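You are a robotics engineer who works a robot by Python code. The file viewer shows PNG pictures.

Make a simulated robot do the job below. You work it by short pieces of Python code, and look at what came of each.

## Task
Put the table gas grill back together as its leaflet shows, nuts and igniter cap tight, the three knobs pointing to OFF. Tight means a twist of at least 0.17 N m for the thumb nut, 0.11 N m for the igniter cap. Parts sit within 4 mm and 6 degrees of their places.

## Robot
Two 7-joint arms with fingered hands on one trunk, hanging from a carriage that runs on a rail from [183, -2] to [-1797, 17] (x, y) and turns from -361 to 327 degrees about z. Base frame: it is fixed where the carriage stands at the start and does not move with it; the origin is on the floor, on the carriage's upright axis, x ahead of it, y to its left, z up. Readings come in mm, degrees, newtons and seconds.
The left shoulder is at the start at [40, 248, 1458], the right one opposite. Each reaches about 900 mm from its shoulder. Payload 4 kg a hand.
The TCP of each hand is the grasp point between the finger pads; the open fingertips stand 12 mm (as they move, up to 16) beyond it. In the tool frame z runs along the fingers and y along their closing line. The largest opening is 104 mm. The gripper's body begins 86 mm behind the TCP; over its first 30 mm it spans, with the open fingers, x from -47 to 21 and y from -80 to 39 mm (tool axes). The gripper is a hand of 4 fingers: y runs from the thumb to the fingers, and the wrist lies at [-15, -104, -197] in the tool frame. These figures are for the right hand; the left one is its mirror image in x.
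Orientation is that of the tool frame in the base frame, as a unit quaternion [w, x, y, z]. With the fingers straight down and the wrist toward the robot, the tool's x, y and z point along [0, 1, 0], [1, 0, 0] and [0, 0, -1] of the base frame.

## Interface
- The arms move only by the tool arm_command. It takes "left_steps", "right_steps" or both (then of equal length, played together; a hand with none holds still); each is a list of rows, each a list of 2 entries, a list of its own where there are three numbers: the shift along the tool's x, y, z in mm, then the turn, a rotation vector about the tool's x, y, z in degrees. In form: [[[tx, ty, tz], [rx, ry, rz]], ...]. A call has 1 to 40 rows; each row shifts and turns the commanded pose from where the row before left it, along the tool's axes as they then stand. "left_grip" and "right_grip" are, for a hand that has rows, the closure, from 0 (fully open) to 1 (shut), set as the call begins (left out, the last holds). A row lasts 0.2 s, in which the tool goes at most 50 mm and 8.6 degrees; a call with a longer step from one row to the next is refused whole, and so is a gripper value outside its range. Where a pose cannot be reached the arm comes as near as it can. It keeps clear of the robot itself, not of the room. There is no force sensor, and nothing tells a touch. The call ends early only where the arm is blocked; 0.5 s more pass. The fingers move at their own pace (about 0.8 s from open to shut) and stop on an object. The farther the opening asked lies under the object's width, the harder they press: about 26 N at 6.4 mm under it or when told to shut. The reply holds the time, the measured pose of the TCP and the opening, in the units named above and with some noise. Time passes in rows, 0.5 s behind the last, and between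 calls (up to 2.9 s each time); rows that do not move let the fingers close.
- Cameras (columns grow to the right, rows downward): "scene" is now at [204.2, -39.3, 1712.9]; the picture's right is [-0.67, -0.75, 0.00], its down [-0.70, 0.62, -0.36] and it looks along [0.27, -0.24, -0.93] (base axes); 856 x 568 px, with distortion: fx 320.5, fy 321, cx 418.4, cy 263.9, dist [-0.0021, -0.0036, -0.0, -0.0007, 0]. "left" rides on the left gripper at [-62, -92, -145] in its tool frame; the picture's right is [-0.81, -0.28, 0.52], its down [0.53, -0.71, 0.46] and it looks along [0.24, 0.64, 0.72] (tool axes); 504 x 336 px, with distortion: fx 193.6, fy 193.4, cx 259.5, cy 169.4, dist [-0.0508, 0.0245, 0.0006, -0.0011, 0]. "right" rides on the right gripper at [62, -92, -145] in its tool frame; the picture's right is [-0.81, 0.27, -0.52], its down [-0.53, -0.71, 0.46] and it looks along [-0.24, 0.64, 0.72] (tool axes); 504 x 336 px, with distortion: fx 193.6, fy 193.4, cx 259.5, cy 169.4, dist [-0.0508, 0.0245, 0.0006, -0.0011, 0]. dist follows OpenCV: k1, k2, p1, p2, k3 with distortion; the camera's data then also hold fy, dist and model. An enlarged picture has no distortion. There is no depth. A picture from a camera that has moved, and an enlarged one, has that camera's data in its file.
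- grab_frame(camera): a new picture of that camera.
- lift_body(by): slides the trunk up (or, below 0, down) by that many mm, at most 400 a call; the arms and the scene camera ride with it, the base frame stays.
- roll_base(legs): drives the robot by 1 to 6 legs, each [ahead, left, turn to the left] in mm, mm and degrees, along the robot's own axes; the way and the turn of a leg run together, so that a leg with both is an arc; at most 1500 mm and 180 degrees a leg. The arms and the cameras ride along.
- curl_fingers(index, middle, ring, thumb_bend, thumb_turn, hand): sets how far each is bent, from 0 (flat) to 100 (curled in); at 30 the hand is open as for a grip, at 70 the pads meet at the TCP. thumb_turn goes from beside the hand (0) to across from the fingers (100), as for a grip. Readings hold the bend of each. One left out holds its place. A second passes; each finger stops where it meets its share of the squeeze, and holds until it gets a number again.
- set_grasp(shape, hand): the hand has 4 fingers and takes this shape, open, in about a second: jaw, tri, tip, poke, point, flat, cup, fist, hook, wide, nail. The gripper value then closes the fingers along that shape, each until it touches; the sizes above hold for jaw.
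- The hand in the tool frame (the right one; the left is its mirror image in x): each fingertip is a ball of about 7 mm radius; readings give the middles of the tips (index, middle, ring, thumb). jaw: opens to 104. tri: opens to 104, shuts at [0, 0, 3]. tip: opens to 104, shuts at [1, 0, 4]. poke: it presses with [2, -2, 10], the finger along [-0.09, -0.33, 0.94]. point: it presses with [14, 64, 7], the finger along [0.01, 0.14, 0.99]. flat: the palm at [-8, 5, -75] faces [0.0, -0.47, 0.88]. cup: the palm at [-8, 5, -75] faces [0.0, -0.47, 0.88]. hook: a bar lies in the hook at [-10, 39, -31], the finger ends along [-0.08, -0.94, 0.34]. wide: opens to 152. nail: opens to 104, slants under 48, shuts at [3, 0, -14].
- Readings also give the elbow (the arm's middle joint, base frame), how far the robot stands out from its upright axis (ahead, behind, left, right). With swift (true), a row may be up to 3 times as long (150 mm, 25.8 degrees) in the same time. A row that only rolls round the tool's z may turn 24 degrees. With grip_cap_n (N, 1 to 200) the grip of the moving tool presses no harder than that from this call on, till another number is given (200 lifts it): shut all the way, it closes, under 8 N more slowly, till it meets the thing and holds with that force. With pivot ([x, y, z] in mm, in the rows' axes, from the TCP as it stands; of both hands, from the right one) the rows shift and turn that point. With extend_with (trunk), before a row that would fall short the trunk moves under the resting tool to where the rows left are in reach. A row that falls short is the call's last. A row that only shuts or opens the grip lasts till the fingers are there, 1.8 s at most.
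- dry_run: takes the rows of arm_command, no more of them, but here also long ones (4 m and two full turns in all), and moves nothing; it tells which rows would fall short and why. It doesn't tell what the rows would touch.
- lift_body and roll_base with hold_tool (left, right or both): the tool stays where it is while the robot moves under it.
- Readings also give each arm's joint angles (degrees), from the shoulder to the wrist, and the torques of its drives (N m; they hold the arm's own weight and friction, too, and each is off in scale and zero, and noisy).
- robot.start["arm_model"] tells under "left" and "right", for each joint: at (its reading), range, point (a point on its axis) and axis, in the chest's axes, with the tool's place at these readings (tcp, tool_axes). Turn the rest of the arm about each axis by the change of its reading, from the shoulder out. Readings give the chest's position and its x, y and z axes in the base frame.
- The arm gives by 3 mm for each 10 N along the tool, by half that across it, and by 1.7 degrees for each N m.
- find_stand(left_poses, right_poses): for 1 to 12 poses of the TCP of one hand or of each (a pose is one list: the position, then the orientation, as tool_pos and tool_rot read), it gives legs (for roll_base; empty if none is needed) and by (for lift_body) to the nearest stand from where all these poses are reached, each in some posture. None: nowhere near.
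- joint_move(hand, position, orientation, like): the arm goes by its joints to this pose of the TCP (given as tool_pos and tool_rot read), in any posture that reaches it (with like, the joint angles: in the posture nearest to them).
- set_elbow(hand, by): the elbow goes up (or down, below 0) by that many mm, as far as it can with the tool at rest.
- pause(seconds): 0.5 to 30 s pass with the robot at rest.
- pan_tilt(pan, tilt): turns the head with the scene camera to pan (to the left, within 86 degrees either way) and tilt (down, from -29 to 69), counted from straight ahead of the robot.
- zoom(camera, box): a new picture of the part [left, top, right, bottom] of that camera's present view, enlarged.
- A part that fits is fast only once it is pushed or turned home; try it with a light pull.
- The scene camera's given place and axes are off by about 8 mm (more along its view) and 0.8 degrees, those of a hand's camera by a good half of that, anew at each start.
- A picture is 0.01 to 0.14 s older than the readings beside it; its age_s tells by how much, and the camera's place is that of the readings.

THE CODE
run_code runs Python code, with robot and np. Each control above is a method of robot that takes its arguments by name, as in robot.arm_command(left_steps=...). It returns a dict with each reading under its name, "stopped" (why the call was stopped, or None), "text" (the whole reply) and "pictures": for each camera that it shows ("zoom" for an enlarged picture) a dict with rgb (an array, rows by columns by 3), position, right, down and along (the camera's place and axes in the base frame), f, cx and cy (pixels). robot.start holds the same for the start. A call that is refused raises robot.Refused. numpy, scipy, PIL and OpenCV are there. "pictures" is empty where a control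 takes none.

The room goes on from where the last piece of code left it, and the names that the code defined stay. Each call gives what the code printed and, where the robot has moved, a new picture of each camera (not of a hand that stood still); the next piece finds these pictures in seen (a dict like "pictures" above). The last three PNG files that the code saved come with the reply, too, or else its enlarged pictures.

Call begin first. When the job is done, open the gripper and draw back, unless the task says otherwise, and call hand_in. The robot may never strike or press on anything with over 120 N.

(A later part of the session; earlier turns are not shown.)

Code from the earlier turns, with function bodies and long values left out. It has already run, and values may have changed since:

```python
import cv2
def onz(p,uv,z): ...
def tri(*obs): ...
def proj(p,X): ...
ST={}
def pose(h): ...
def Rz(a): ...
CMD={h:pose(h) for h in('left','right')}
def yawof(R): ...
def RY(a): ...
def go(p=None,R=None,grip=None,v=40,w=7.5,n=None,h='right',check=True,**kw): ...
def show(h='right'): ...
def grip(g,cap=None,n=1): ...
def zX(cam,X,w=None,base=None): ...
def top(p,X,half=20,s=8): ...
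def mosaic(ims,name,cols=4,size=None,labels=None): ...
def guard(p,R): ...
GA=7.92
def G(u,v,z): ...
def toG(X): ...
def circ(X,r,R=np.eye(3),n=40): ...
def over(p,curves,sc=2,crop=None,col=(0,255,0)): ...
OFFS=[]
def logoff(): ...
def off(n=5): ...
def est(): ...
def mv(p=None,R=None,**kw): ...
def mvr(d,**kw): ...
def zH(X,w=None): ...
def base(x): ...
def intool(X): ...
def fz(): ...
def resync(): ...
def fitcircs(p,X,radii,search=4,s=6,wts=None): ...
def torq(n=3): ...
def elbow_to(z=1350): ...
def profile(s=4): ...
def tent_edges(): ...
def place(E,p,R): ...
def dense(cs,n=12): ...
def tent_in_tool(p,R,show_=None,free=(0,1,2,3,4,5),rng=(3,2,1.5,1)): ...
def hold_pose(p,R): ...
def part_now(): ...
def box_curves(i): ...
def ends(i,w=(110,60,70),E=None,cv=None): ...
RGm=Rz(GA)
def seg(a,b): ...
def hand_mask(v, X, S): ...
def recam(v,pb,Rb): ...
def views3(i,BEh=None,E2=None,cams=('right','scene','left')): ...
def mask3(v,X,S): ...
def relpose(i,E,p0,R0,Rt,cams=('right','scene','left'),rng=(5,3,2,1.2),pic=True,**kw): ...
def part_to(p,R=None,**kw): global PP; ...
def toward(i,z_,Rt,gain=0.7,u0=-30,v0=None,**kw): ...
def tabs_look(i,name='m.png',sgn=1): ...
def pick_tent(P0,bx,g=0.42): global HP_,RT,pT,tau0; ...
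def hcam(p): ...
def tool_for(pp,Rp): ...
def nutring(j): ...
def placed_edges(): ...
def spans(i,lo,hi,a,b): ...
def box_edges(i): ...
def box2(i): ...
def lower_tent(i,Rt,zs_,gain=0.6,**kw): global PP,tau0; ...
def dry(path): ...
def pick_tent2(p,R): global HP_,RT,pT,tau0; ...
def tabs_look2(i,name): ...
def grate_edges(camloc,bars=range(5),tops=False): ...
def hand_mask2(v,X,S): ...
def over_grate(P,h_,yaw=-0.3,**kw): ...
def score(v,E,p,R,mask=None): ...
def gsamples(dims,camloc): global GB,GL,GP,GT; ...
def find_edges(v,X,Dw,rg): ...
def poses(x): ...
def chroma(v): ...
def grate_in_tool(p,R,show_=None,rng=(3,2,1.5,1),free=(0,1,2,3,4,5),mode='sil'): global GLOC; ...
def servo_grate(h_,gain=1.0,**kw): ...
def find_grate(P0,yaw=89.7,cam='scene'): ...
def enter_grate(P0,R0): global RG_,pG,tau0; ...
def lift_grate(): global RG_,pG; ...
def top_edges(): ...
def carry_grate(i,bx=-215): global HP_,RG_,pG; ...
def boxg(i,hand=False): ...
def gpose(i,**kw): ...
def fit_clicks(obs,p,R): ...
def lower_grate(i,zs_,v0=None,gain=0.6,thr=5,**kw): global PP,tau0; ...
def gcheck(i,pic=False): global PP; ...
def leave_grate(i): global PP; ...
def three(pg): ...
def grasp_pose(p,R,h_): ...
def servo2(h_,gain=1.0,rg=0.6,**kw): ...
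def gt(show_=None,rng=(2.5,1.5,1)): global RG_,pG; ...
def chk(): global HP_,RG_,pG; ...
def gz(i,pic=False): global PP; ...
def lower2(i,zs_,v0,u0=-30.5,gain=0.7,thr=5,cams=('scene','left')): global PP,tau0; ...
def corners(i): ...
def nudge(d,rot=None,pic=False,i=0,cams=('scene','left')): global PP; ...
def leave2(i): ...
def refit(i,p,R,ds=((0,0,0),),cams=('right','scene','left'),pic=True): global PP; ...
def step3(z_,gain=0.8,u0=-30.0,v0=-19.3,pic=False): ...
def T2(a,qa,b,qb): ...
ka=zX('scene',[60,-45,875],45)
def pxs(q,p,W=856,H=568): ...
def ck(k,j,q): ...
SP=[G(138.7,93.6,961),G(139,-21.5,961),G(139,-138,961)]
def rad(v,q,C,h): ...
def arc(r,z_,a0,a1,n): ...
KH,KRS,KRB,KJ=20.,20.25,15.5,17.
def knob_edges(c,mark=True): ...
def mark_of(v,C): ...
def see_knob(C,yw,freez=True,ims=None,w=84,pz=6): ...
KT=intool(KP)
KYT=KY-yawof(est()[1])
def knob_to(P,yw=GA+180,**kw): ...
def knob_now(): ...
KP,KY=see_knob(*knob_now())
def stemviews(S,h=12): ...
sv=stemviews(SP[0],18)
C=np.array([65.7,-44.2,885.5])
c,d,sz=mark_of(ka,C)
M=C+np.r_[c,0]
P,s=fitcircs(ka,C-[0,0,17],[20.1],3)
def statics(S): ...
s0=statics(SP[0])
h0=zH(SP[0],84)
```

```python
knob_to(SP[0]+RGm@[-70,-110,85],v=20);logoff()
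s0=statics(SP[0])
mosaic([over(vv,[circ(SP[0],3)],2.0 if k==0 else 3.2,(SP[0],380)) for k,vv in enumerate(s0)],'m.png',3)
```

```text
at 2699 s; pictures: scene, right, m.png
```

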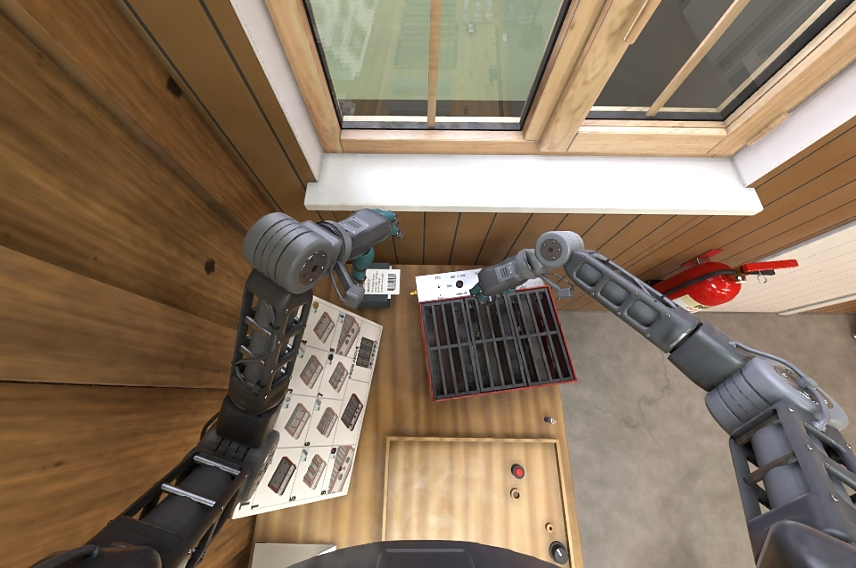

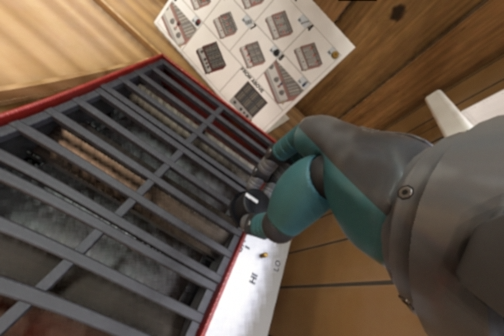

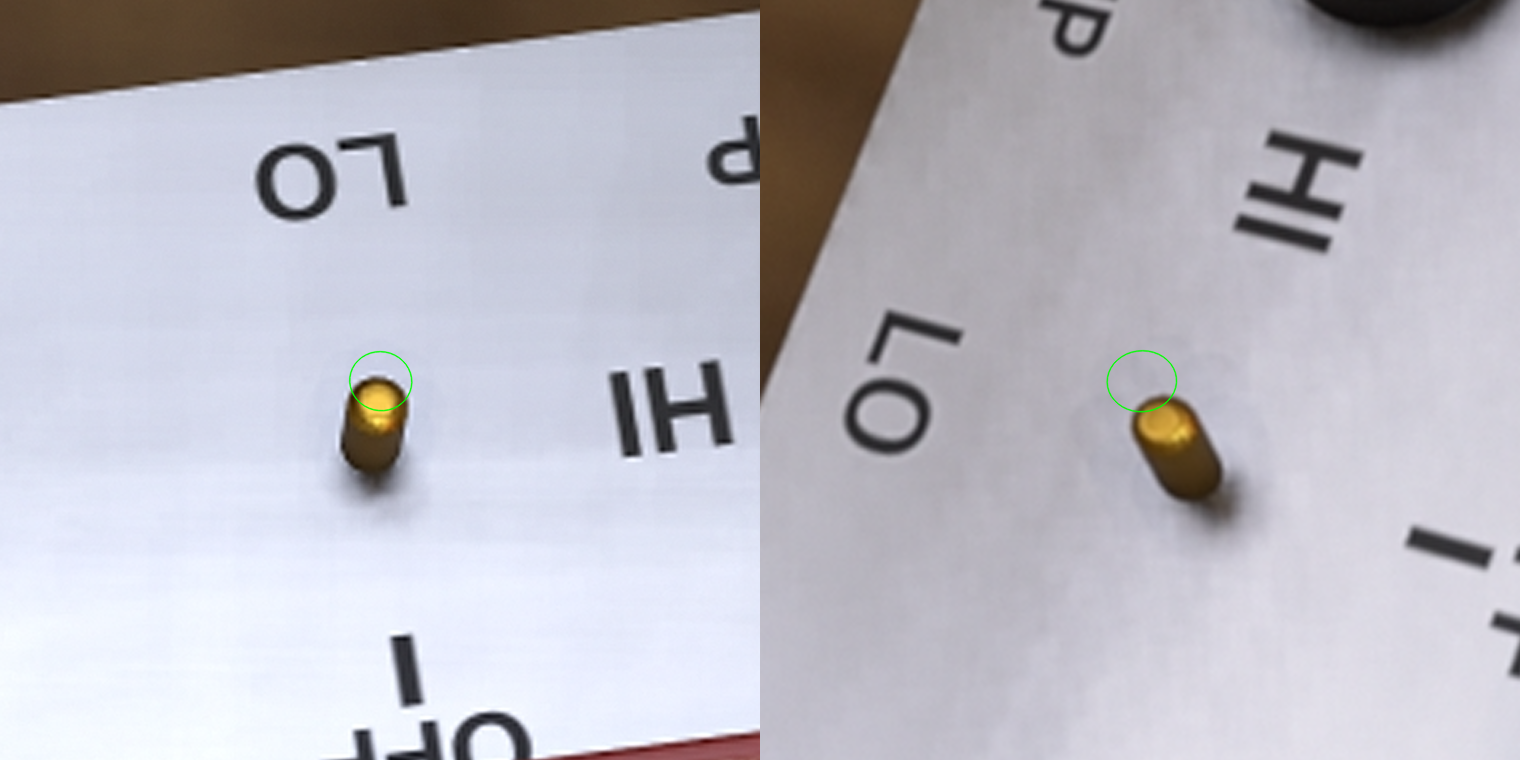

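```python
ZP=949.
def ckc(vv,X,sc,q,h=380): return np.round(proj(vv,X)*sc)/sc+(np.array(q,float)-h+.5)/sc-.5
def find_tick(vv,T,half=11):
    s=8;im=top(vv,T,half,s).astype(float).mean(-1);bg=cv2.morphologyEx(im.astype(np.float32),cv2.MORPH_CLOSE,np.ones((41,41),np.uint8));dk=1-im/np.maximum(bg,1);m=(dk>0.36)
    n,lab,stt,cen=cv2.connectedComponentsWithStats(m.astype(np.uint8));best=None
    for k in range(1,n):
        A=stt[k,4]/s/s
        if 8<A<24:
            ys,xs=np.nonzero(lab==k);P=np.c_[half-ys/s,half-xs/s];c=P.mean(0);w,V=np.linalg.eigh(np.cov((P-c).T));sz=np.sqrt(12*w)
            if 5.5<sz[1]<8.6 and sz[0]<3 and (best is None or np.linalg.norm(c)<np.linalg.norm(best[0])): best=(c,sz,np.degrees(np.arctan2(V[1,1],V[0,1]))%180)
    return None if best is None else (T+np.r_[best[0],0],best[1],best[2])
for vv,sc,qt,qb in((s0[0],2.0,(378,400),(372,444)),(s0[1],3.2,(400,421),(430,470))):
    b=onz(vv,ckc(vv,SP[0],sc,qb),ZP);t,sz,an=find_tick(vv,G(115,93.6,ZP));print('base',toG(b),'tick',toG(t),sz,an,'D',RGm.T@(b-t))
    for h in(10,12,14): print('   ',h,RGm.T@(onz(vv,ckc(vv,SP[0],sc,qt),ZP+h)-t))
```

```text
base [136.2  94.1 949. ] tick [113.1  94.4 949. ] [2.1 7.1] 8.015221038585139 D [23.1 -0.2  0. ]
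    10 [24.3 -0.4 10. ]
    12 [23.7 -0.2 12. ]
    14 [23.1 -0.  14. ]
base [135.5  96.8 949. ] tick [112.4  96.9 949. ] [2. 7.] 8.3216760712763 D [23.1 -0.1  0. ]
    10 [24.1 -0.7 10. ]
    12 [23.5 -0.1 12. ]
    14 [22.9  0.5 14. ]
at 2699 s; pictures: none, as the robot has not moved
```

```python
SB=[G(138.7,93.6,ZP),G(138.7,93.6-115.75,ZP),G(138.7,93.6-231.5,ZP)]
def relknob(i,Cg=None,cams=('right','scene','left'),pic=True):
    """knob's top centre relative to the stem's foot, grill axes"""
    T=SB[i]+RGm@[-23.2,0,0];C=knob_now()[0] if Cg is None else Cg;mid=(T+C)/2;obs=[];ims=[];yws=[]
    for cam in cams:
        vv=zH(mid,120) if cam=='right' else zX(cam,mid,40 if cam=='scene' else 60);t=find_tick(vv,T)
        if t is None: print('  no tick in',cam);ims.append(cv2.resize(vv['rgb'],(640,424)));continue
        vv=dict(vv);vv['position']=vv['position']+(T-t[0]);m=mark_of(vv,C)
        if m is None: print('  no mark in',cam);ims.append(cv2.resize(vv['rgb'],(640,424)));continue
        c,d,sz=m;d=d if d[0]<0 else -d;yw=np.degrees(np.arctan2(d[1],d[0]))%360
        if sz[1]<12.3: print('  mark partly hidden in',cam,sz);ims.append(cv2.resize(vv['rgb'],(640,424)));continue
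        yws.append(yw-GA-180);obs.append((vv,proj(vv,C+np.r_[c,0]),cam,T-t[0]))
    X,r=tri(*[o[:2] for o in obs]);yw=np.mean(yws);K=X-Rz(yw+GA+180)@[7.6,0,0];rel=RGm.T@(K-SB[i])
    print('  rel',np.round(rel,2).tolist(),'res',np.round(r,2).tolist(),'yaw err',np.round(yws,1).tolist(),'hand shift',[np.round(o[3][:2],1).tolist() for o in obs if o[2]=='right'])
    if pic:
        for vv,q,cam,_ in obs: ims.append(cv2.resize(over(vv,[circ(K-[0,0,21],KRS),circ(SB[i]+[0,0,13],3),X],1.6 if cam!='scene' else .94),(640,424)))
        mosaic(ims,'m.png',2)
    return rel,yw
knob_to(SP[0]+[0,0,80],v=20);knob_to(SB[0]+[0,0,48],v=8);logoff();rel,yw=relknob(0)
```

```text
rel [1.82, 1.36, 43.44] res [0.45, 0.38, 0.22] yaw err [1.0, -0.6, -0.8] hand shift [[1.0, -1.4]]
at 2702 s; pictures: scene, right, m.png
```

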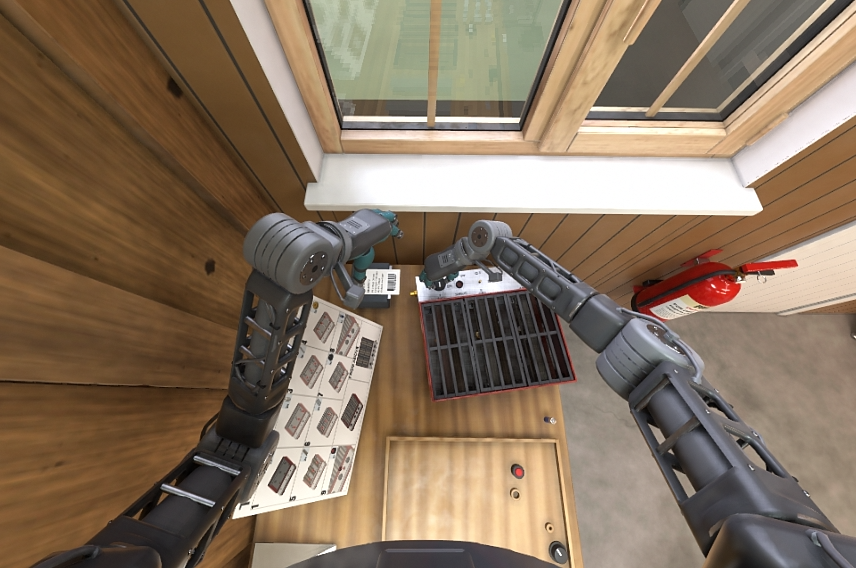

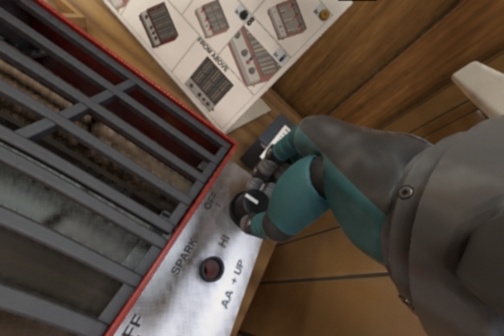

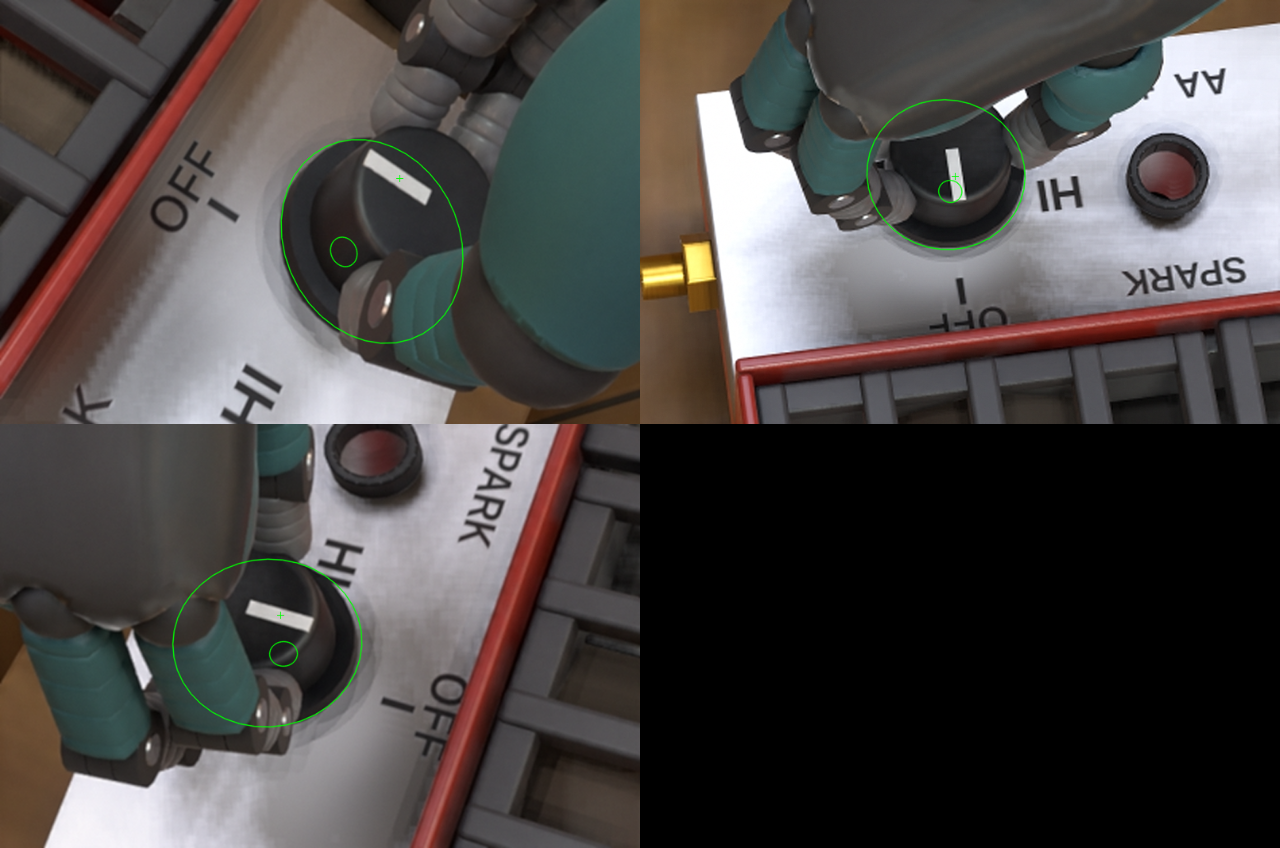

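```python
def kmove(d,dy=0,**kw):
    pc,Rc=CMD['right'];K=pc+Rc@KT;D=Rz(dy);p=K+RGm@np.array(d,float)+D@(pc-K);guard(p,D@Rc);go(p,D@Rc,**kw);return logoff()
def kservo(i,h,gain=0.8,pic=False,v=2.5):
    global rel,yw
    d=np.array([-rel[0]*gain,-rel[1]*gain,h-rel[2]]);kmove(d,-yw*gain*0.7,v=v);f=RGm.T@fz();print('h',h,'force',f,ST['right_opening'])
    rel,yw=relknob(i,SB[i]+RGm@(rel+d),pic=pic);return f
tau0=torq(1);kservo(0,38.5);tau0=torq(1);kservo(0,36.5,0.6);tau0=torq(2)
for h in(34.5,32.5,30.5):
    f=kservo(0,h,0.4,pic=True)
    if f[2]>6: break
```

```text
h 38.5 force [ 0.7  0.1 -0.6] 20.6
  rel [0.19, 0.24, 38.32] res [0.39, 0.28, 0.21] yaw err [1.0, -0.8, -0.6] hand shift [[0.9, -1.8]]
h 36.5 force [-0.2 -0.7  0.6] 20.6
  rel [0.13, -0.06, 36.65] res [0.4, 0.29, 0.17] yaw err [0.9, -0.6, -0.6] hand shift [[1.2, -2.2]]
h 34.5 force [-0.   1.3 -1.4] 19.4
  rel [0.03, -0.19, 34.19] res [0.37, 0.34, 0.18] yaw err [-0.2, 0.5, 0.6] hand shift [[1.1, -3.1]]
h 32.5 force [-0.7  0.2  0.3] 17.8
  rel [0.54, -0.04, 32.7] res [0.39, 0.31, 0.15] yaw err [-2.6, -1.6, -0.9] hand shift [[1.4, -2.6]]
h 30.5 force [ 0.6 -0.1 -0.3] 16.7
  rel [0.97, 1.74, 30.18] res [0.37, 0.22, 0.22] yaw err [-5.5, -2.4, -1.0] hand shift [[1.8, -1.6]]
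at 2706 s; pictures: scene, right, m.png
```

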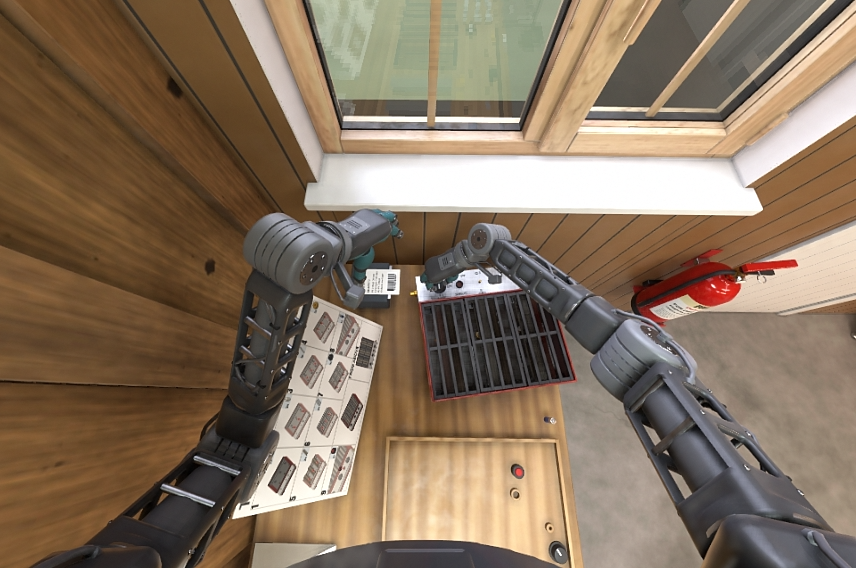

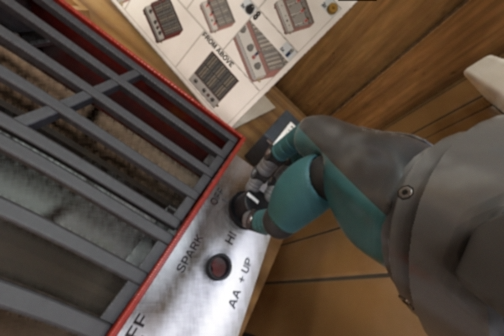

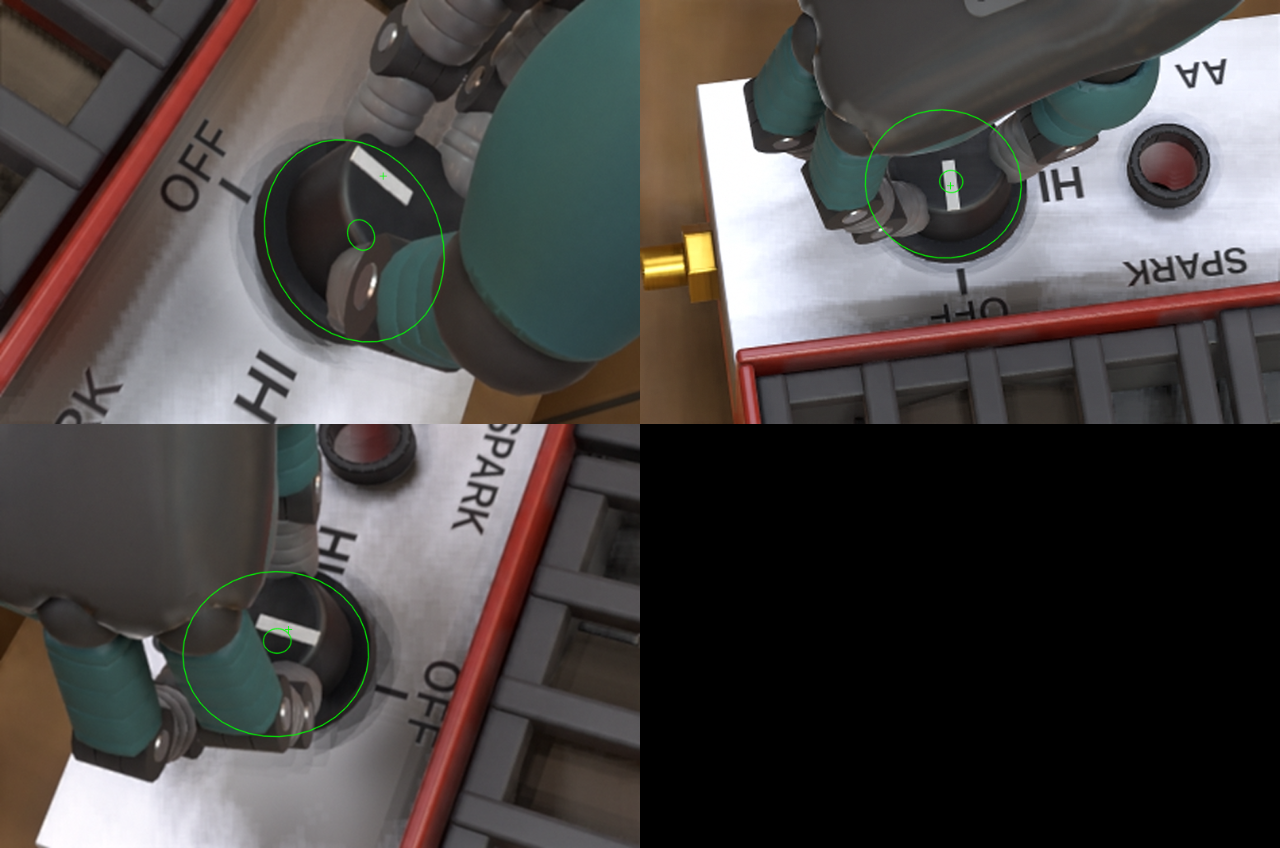

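```python
for d in(3,2.5):
    kmove([-0.3,-0.4,-d],v=3);f=RGm.T@fz();print('force',f,ST['right_opening'],ST['right_fingertips'])
    rel,yw=relknob(0,SB[0]+RGm@(rel-[0,0,d]))
    if f[2]>12: break
```

```text
force [2.5 0.7 1.5] 15.4 [[8.9, 14.1, 3.9], [-10.1, 15.5, 5.1], [-25.5, -3.7, -65.5], [-1.4, -16.3, 2.8]]
  rel [1.14, 1.7, 27.5] res [0.29, 0.23, 0.14] yaw err [-3.3, -0.1, 1.4] hand shift [[2.2, -1.0]]
force [1.7 1.  4.4] 15.4 [[8.9, 14.1, 3.9], [-10.1, 15.5, 5.1], [-25.5, -3.7, -65.5], [-1.4, -16.3, 2.8]]
  rel [0.87, 1.61, 25.77] res [0.36, 0.27, 0.14] yaw err [-2.7, 0.1, 1.3] hand shift [[2.2, -0.6]]
at 2707 s; pictures: scene, right, m.png
```

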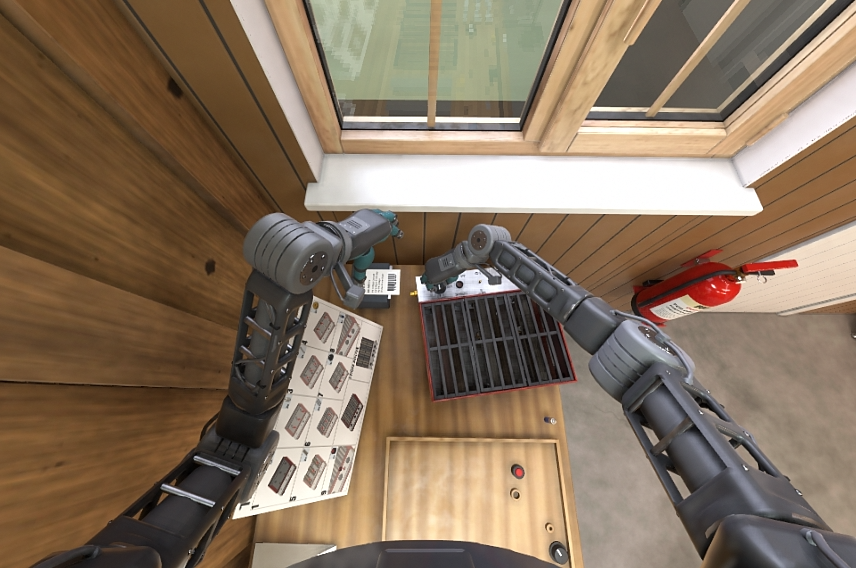

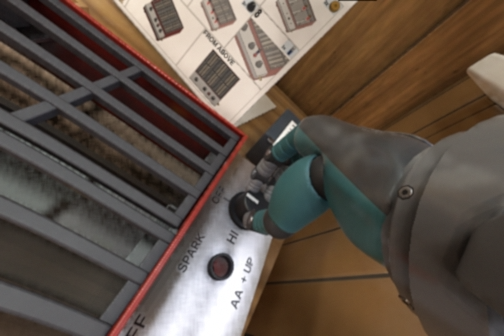

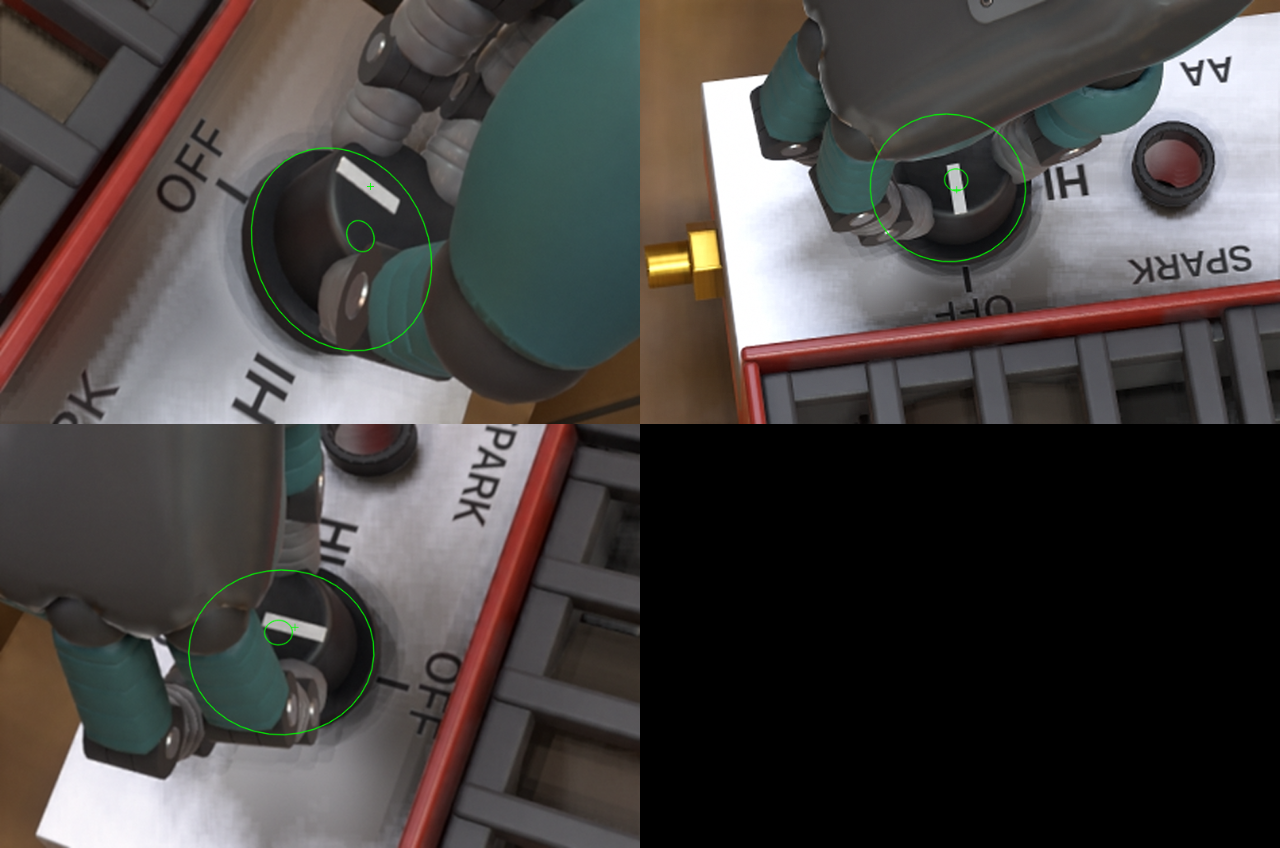

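```python
grip(0.58,n=3);print(ST['right_opening'],RGm.T@fz());rel,yw=relknob(0,SB[0]+RGm@[0,0,24])
```

```text
44.1 [ 0.2  0.1 -0.2]
  rel [-0.36, 0.02, 24.37] res [0.17, 0.29, 0.13] yaw err [0.8, 0.0, 0.0] hand shift [[1.5, -3.4]]
at 2709 s; pictures: scene, right, m.png
```

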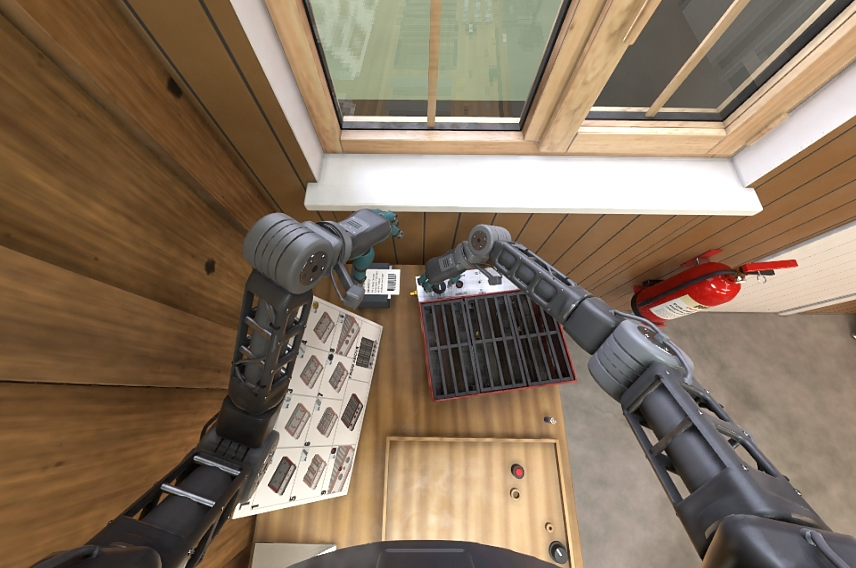

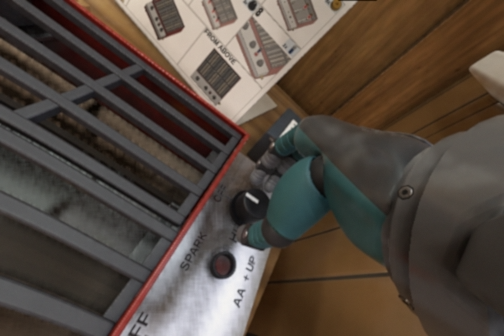

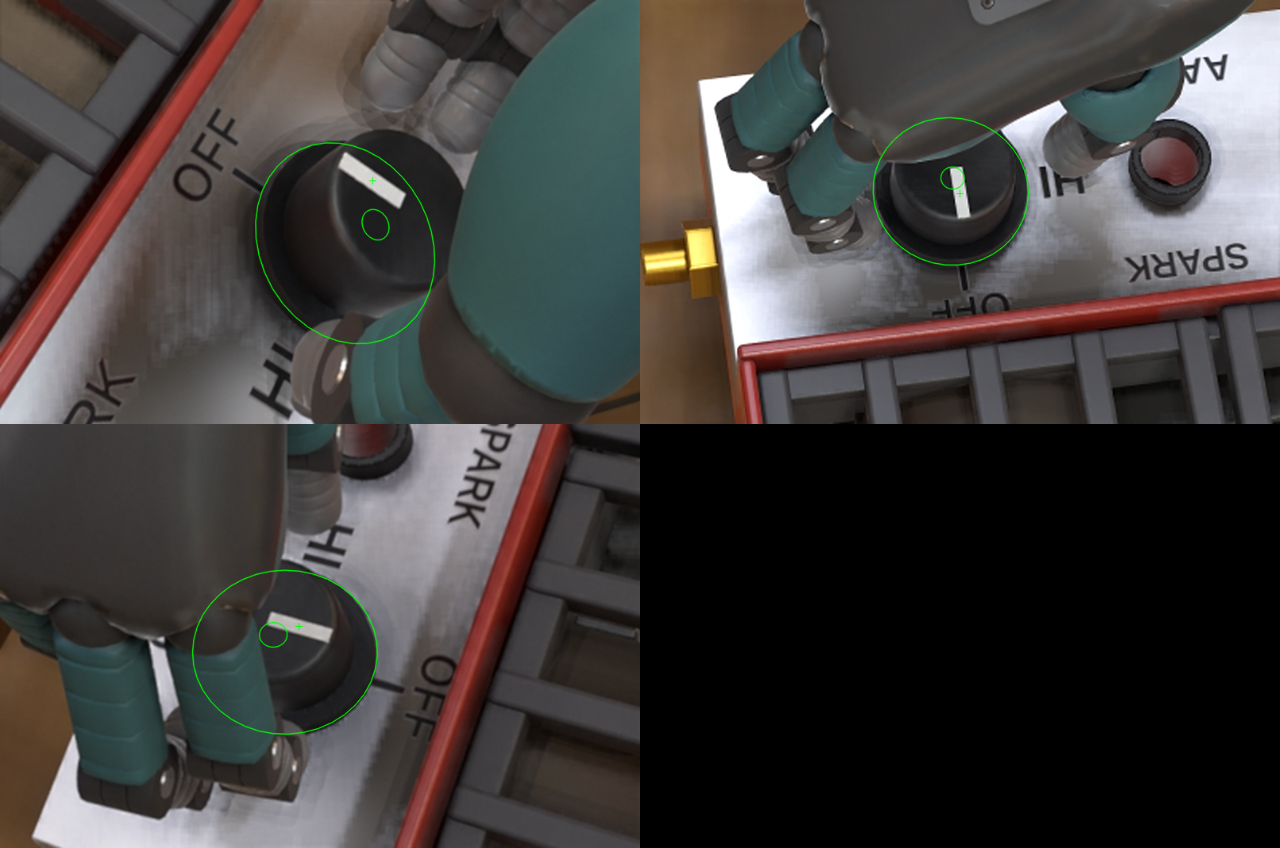

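```python
def recentre_knob(i,zt=-7.5):
    KP,KY=see_knob(SB[i]+RGm@rel-(off()[0]*0),GA+180);t=intool(KP);pc,Rc=CMD['right'];d=t-[0.4,0.2,zt]
    go(pc+Rc@d,v=3);logoff();KP,KY=see_knob(KP,KY);return intool(KP)
def press_knob(i,fmax=28,step=1.5,n=9,cap=20):
    global rel,yw,tau0
    tau0=torq(2);grip(1.0,cap=cap,n=3);print(ST['right_opening'],RGm.T@fz());rel,yw=relknob(i,SB[i]+RGm@rel,pic=False);tot=0
    for k in range(n):
        go(CMD['right'][0]-[0,0,step],v=2);logoff();tot+=step;f=RGm.T@fz();print('down',tot,'force',f,'open',ST['right_opening'],'ez %.1f'%OFFS[-1][0][2],end='');rel,yw=relknob(i,SB[i]+RGm@rel,pic=False)
        if f[2]>fmax: break
    return tot
recentre_knob(0);tot=press_knob(0);rel,yw=relknob(0,SB[0]+RGm@rel)
```

```text
knob [414.8 -42.1 969.8] yaw 188.7 in tool [-3.1  6.   4.5] mark
  knob [412.  -46.5 973.6] yaw 188.7 in tool [  4.1  -3.8 -11.1] mark
28.6 [0.  1.1 1.4]
  rel [-0.41, -0.0, 24.21] res [0.27, 0.18, 0.15] yaw err [0.8, -0.1, 0.2] hand shift [[1.9, -1.1]]
down 1.5 force [-1.9  1.7  6.3] open 25.2 ez 3.4  rel [-0.32, -0.0, 24.14] res [0.51, 0.43, 0.11] yaw err [0.6, 0.0, 0.2] hand shift [[1.8, -0.7]]
down 3.0 force [-2.6  1.2  9.7] open 24.0 ez 4.8  rel [-0.3, -0.02, 24.08] res [0.59, 0.52, 0.08] yaw err [0.6, -0.0, 0.1] hand shift [[1.7, -0.7]]
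down 4.5 force [-3.5  1.5 14.3] open 24.1 ez 5.8  rel [-0.48, -0.03, 24.05] res [0.5, 0.32, 0.2] yaw err [0.6, 0.0, 0.2] hand shift [[1.9, -0.6]]
down 6.0 force [-5.6  0.9 17. ] open 24.1 ez 7.3  no tick in scene
  rel [-0.61, 0.07, 23.89] res [0.39, 0.39] yaw err [0.7, 0.2] hand shift [[2.1, -0.4]]
down 7.5 force [-7.4  0.6 20.6] open 24.4 ez 8.9  rel [-0.58, -0.04, 24.0] res [0.5, 0.31, 0.22] yaw err [0.8, -0.0, 0.1] hand shift [[2.1, -0.7]]
down 9.0 force [-8.2  0.8 25.2] open 24.4 ez 10.4  rel [-0.51, -0.05, 23.95] res [0.51, 0.24, 0.3] yaw err [0.7, -0.0, 0.2] hand shift [[2.3, -0.6]]
down 10.5 force [-11.5  -0.8  30. ] open 24.4 ez 11.5  rel [-0.43, -0.04, 23.93] res [0.59, 0.34, 0.27] yaw err [0.7, 0.1, 0.2] hand shift [[2.7, -0.4]]
  rel [-0.44, -0.03, 23.93] res [0.58, 0.35, 0.24] yaw err [0.7, 0.0, 0.3] hand shift [[2.7, -0.4]]
at 2715 s; pictures: scene, right, m.png
```

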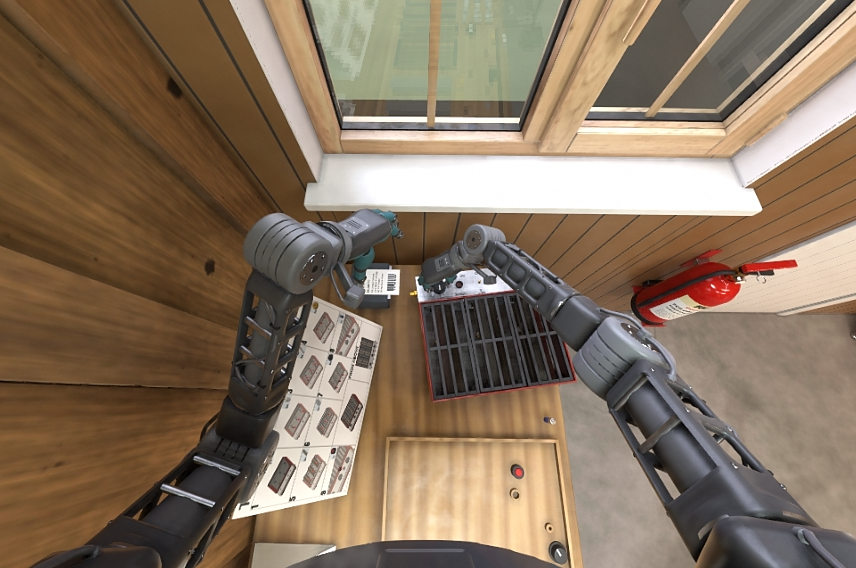

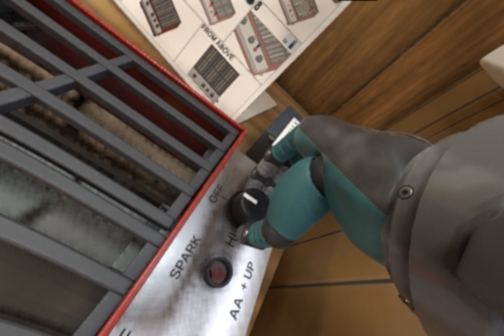

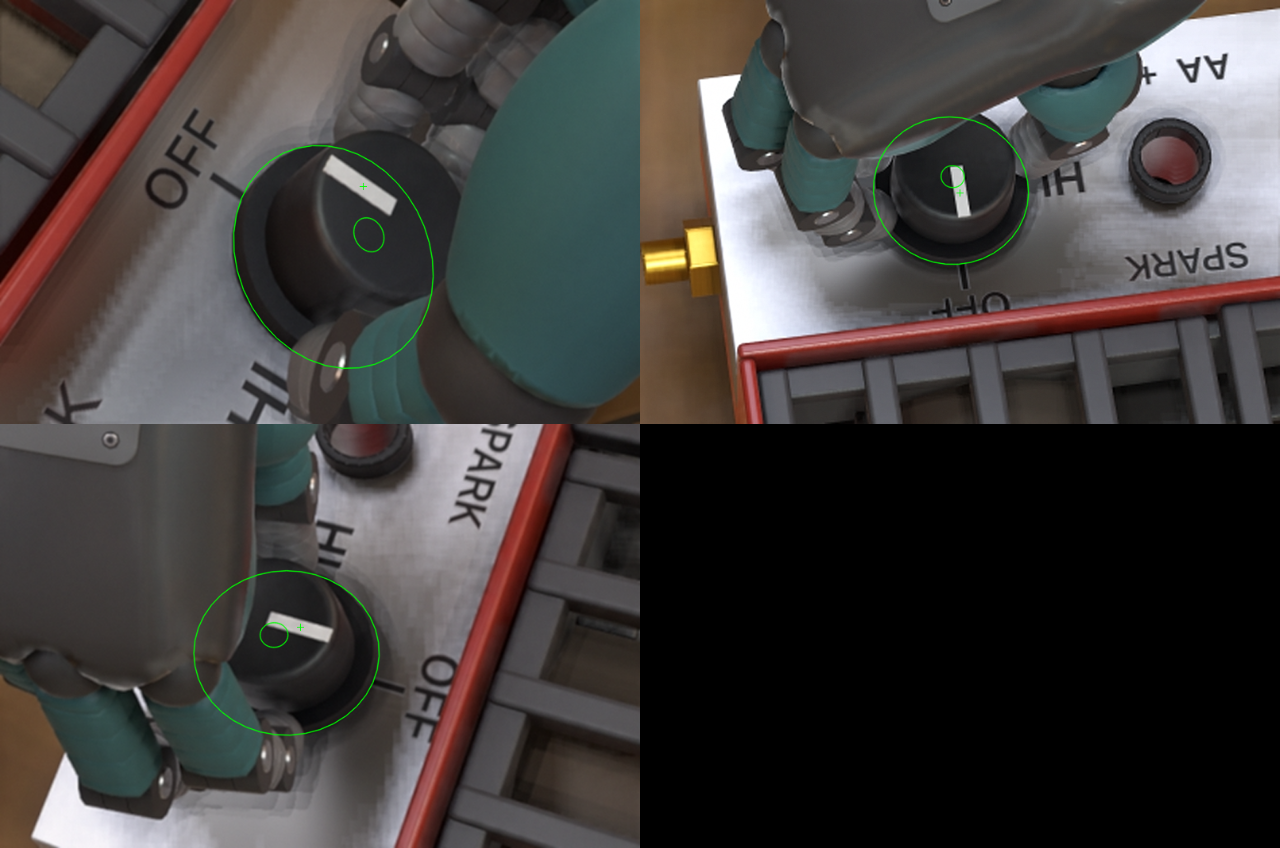

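```python
go(CMD['right'][0]+[0,0,tot+1],v=4);grip(0.58,n=3);go(CMD['right'][0]+[0,0,3],v=3);resync();logoff()
def pull_test(i,fmax=5,cap=12):
    global rel,yw,tau0
    tau0=torq(3);grip(1.0,cap=cap,n=3);print(ST['right_opening'],ST['right_fingertips'],RGm.T@fz());rel,yw=relknob(i,SB[i]+RGm@rel,pic=False);h0=rel[2];tot=0
    for k in range(6):
        go(CMD['right'][0]+[0,0,0.8],v=2);logoff();tot+=.8;f=RGm.T@fz();print('up',round(tot,1),'force',f,'open',ST['right_opening'],end='');rel,yw=relknob(i,SB[i]+RGm@rel,pic=False)
        if f[2]<-fmax or rel[2]>h0+1.5: break
    go(CMD['right'][0]-[0,0,tot],v=2);logoff();grip(0.58,n=3);rel,yw=relknob(i,SB[i]+RGm@rel)
print(intool(SB[0]+RGm@rel));pull_test(0)
```

```text
[ 2.3 -5.4 -8. ]
21.5 [[8.9, 13.6, 4.3], [-8.0, 12.7, 3.5], [-24.9, -6.8, -60.0], [0.7, -26.4, 3.1]] [1.7 0.9 1.4]
  rel [-0.45, 0.02, 24.15] res [0.3, 0.13, 0.23] yaw err [0.6, 0.0, 0.3] hand shift [[2.0, -0.8]]
up 0.8 force [ 2.8  0.7 -1.2] open 22.5  rel [-0.39, 0.04, 24.25] res [0.27, 0.16, 0.16] yaw err [0.6, -0.0, 0.2] hand shift [[1.4, -1.5]]
up 1.6 force [ 4.6  0.7 -4.4] open 22.5  rel [-0.39, 0.02, 24.25] res [0.16, 0.12, 0.14] yaw err [0.6, -0.0, 0.4] hand shift [[1.4, -2.1]]
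up 2.4 force [ 6.2  0.7 -7.1] open 22.3  rel [-0.41, 0.0, 24.27] res [0.09, 0.2, 0.12] yaw err [0.6, 0.1, 0.1] hand shift [[1.3, -2.5]]
  no tick in scene
  rel [-0.48, 0.04, 24.0] res [0.25, 0.25] yaw err [0.7, 0.1] hand shift [[0.8, -1.9]]
at 2725 s; pictures: scene, right, m.png
```

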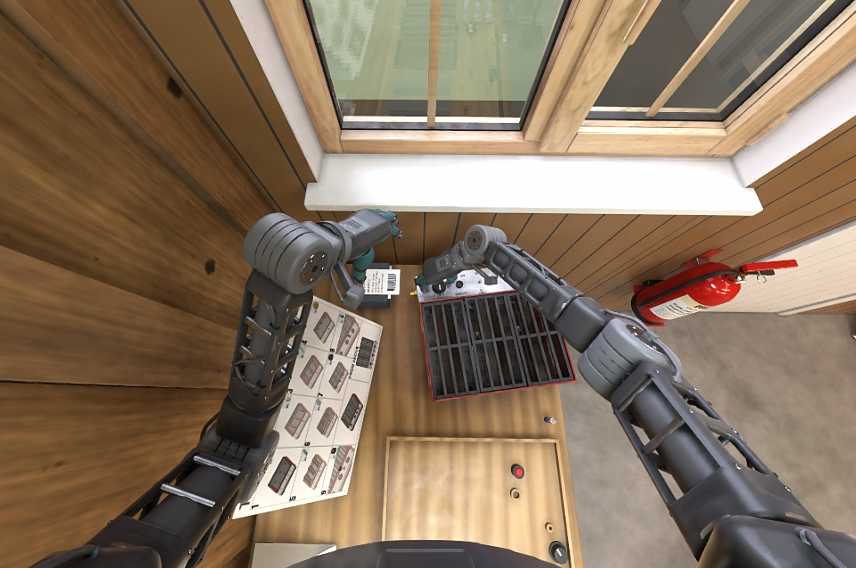

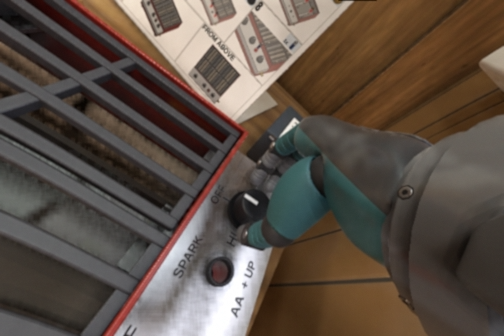

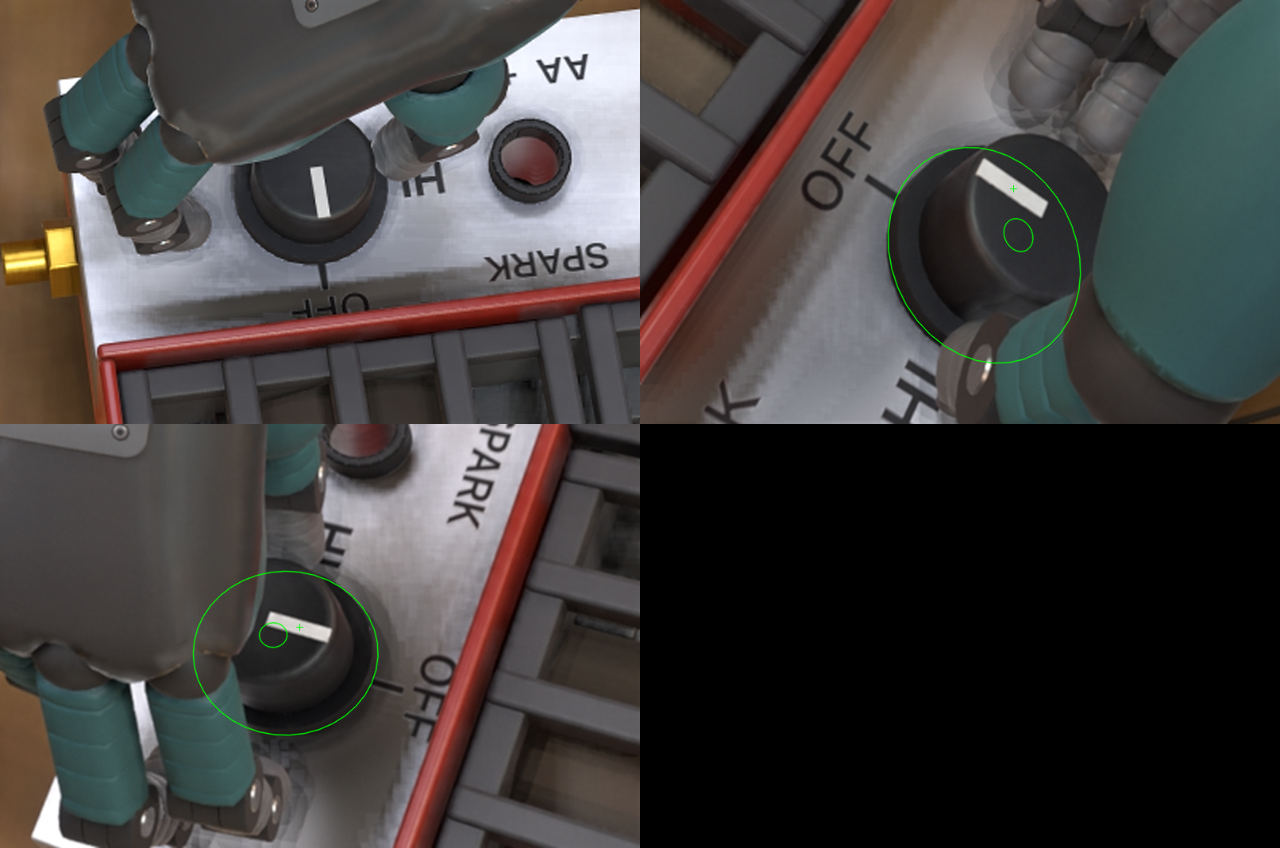

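```python
go(CMD['right'][0]+RGm@[0,-3,0],v=3);mvr([0,0,30],v=8);resync();mv(np.r_[CMD['right'][0][:2],1050],v=20);mv([300,-200,1050],RY(55));elbow_to(1350)
base(-620);show()
kB=zX('scene',[-202,-320,885],60);kC=zX('scene',[-390,-228,885],60)
KB_=np.array([-202,-318,888.]);KC_=np.array([-390,-228,888.]);ims=[]
for vv,C in((kB,KB_),(kC,KC_)):
    P,s=fitcircs(vv,C-[0,0,18],[20.1],12);c,d,sz=mark_of(vv,P+[0,0,18]);d=d if d@c>0 else -d;print(P,s,c,np.degrees(np.arctan2(d[1],d[0])),sz);ims.append(over(vv,[circ(P,20.2)],.94))
mosaic(ims,'m.png',2)
```

```text
elbow [-15.2, -497.8, 1351.9] None
base [-616.6    5.3 1559.6] hd 0.07 [526.0, 94.0, 348.0, 582.0]
t 2734.2 pos [-231.6 -197.  1049.4] yaw 55.2 err [0. 0. 0.] [0.0, 0.0, 0.0] open 44.9 q [1.1, 53.9, -38.2, 111.2, 54.8, -41.0, -21.7] elb [-547.4, -494.9, 1354.3]
Traceback (most recent call last):
  File "code276", line 6, in <module>
    P,s=fitcircs(vv,C-[0,0,18],[20.1],12);c,d,sz=mark_of(vv,P+[0,0,18]);d=d if d@c>0 else -d;print(P,s,c,np.degrees(np.arctan2(d[1],d[0])),sz);ims.append(over(vv,[circ(P,20.2)],.94))
                                          ^^^^^^
TypeError: cannot unpack non-iterable NoneType object
at 2734 s; pictures: scene, right, left, 9093_zoom.png, 9095_zoom.png
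```

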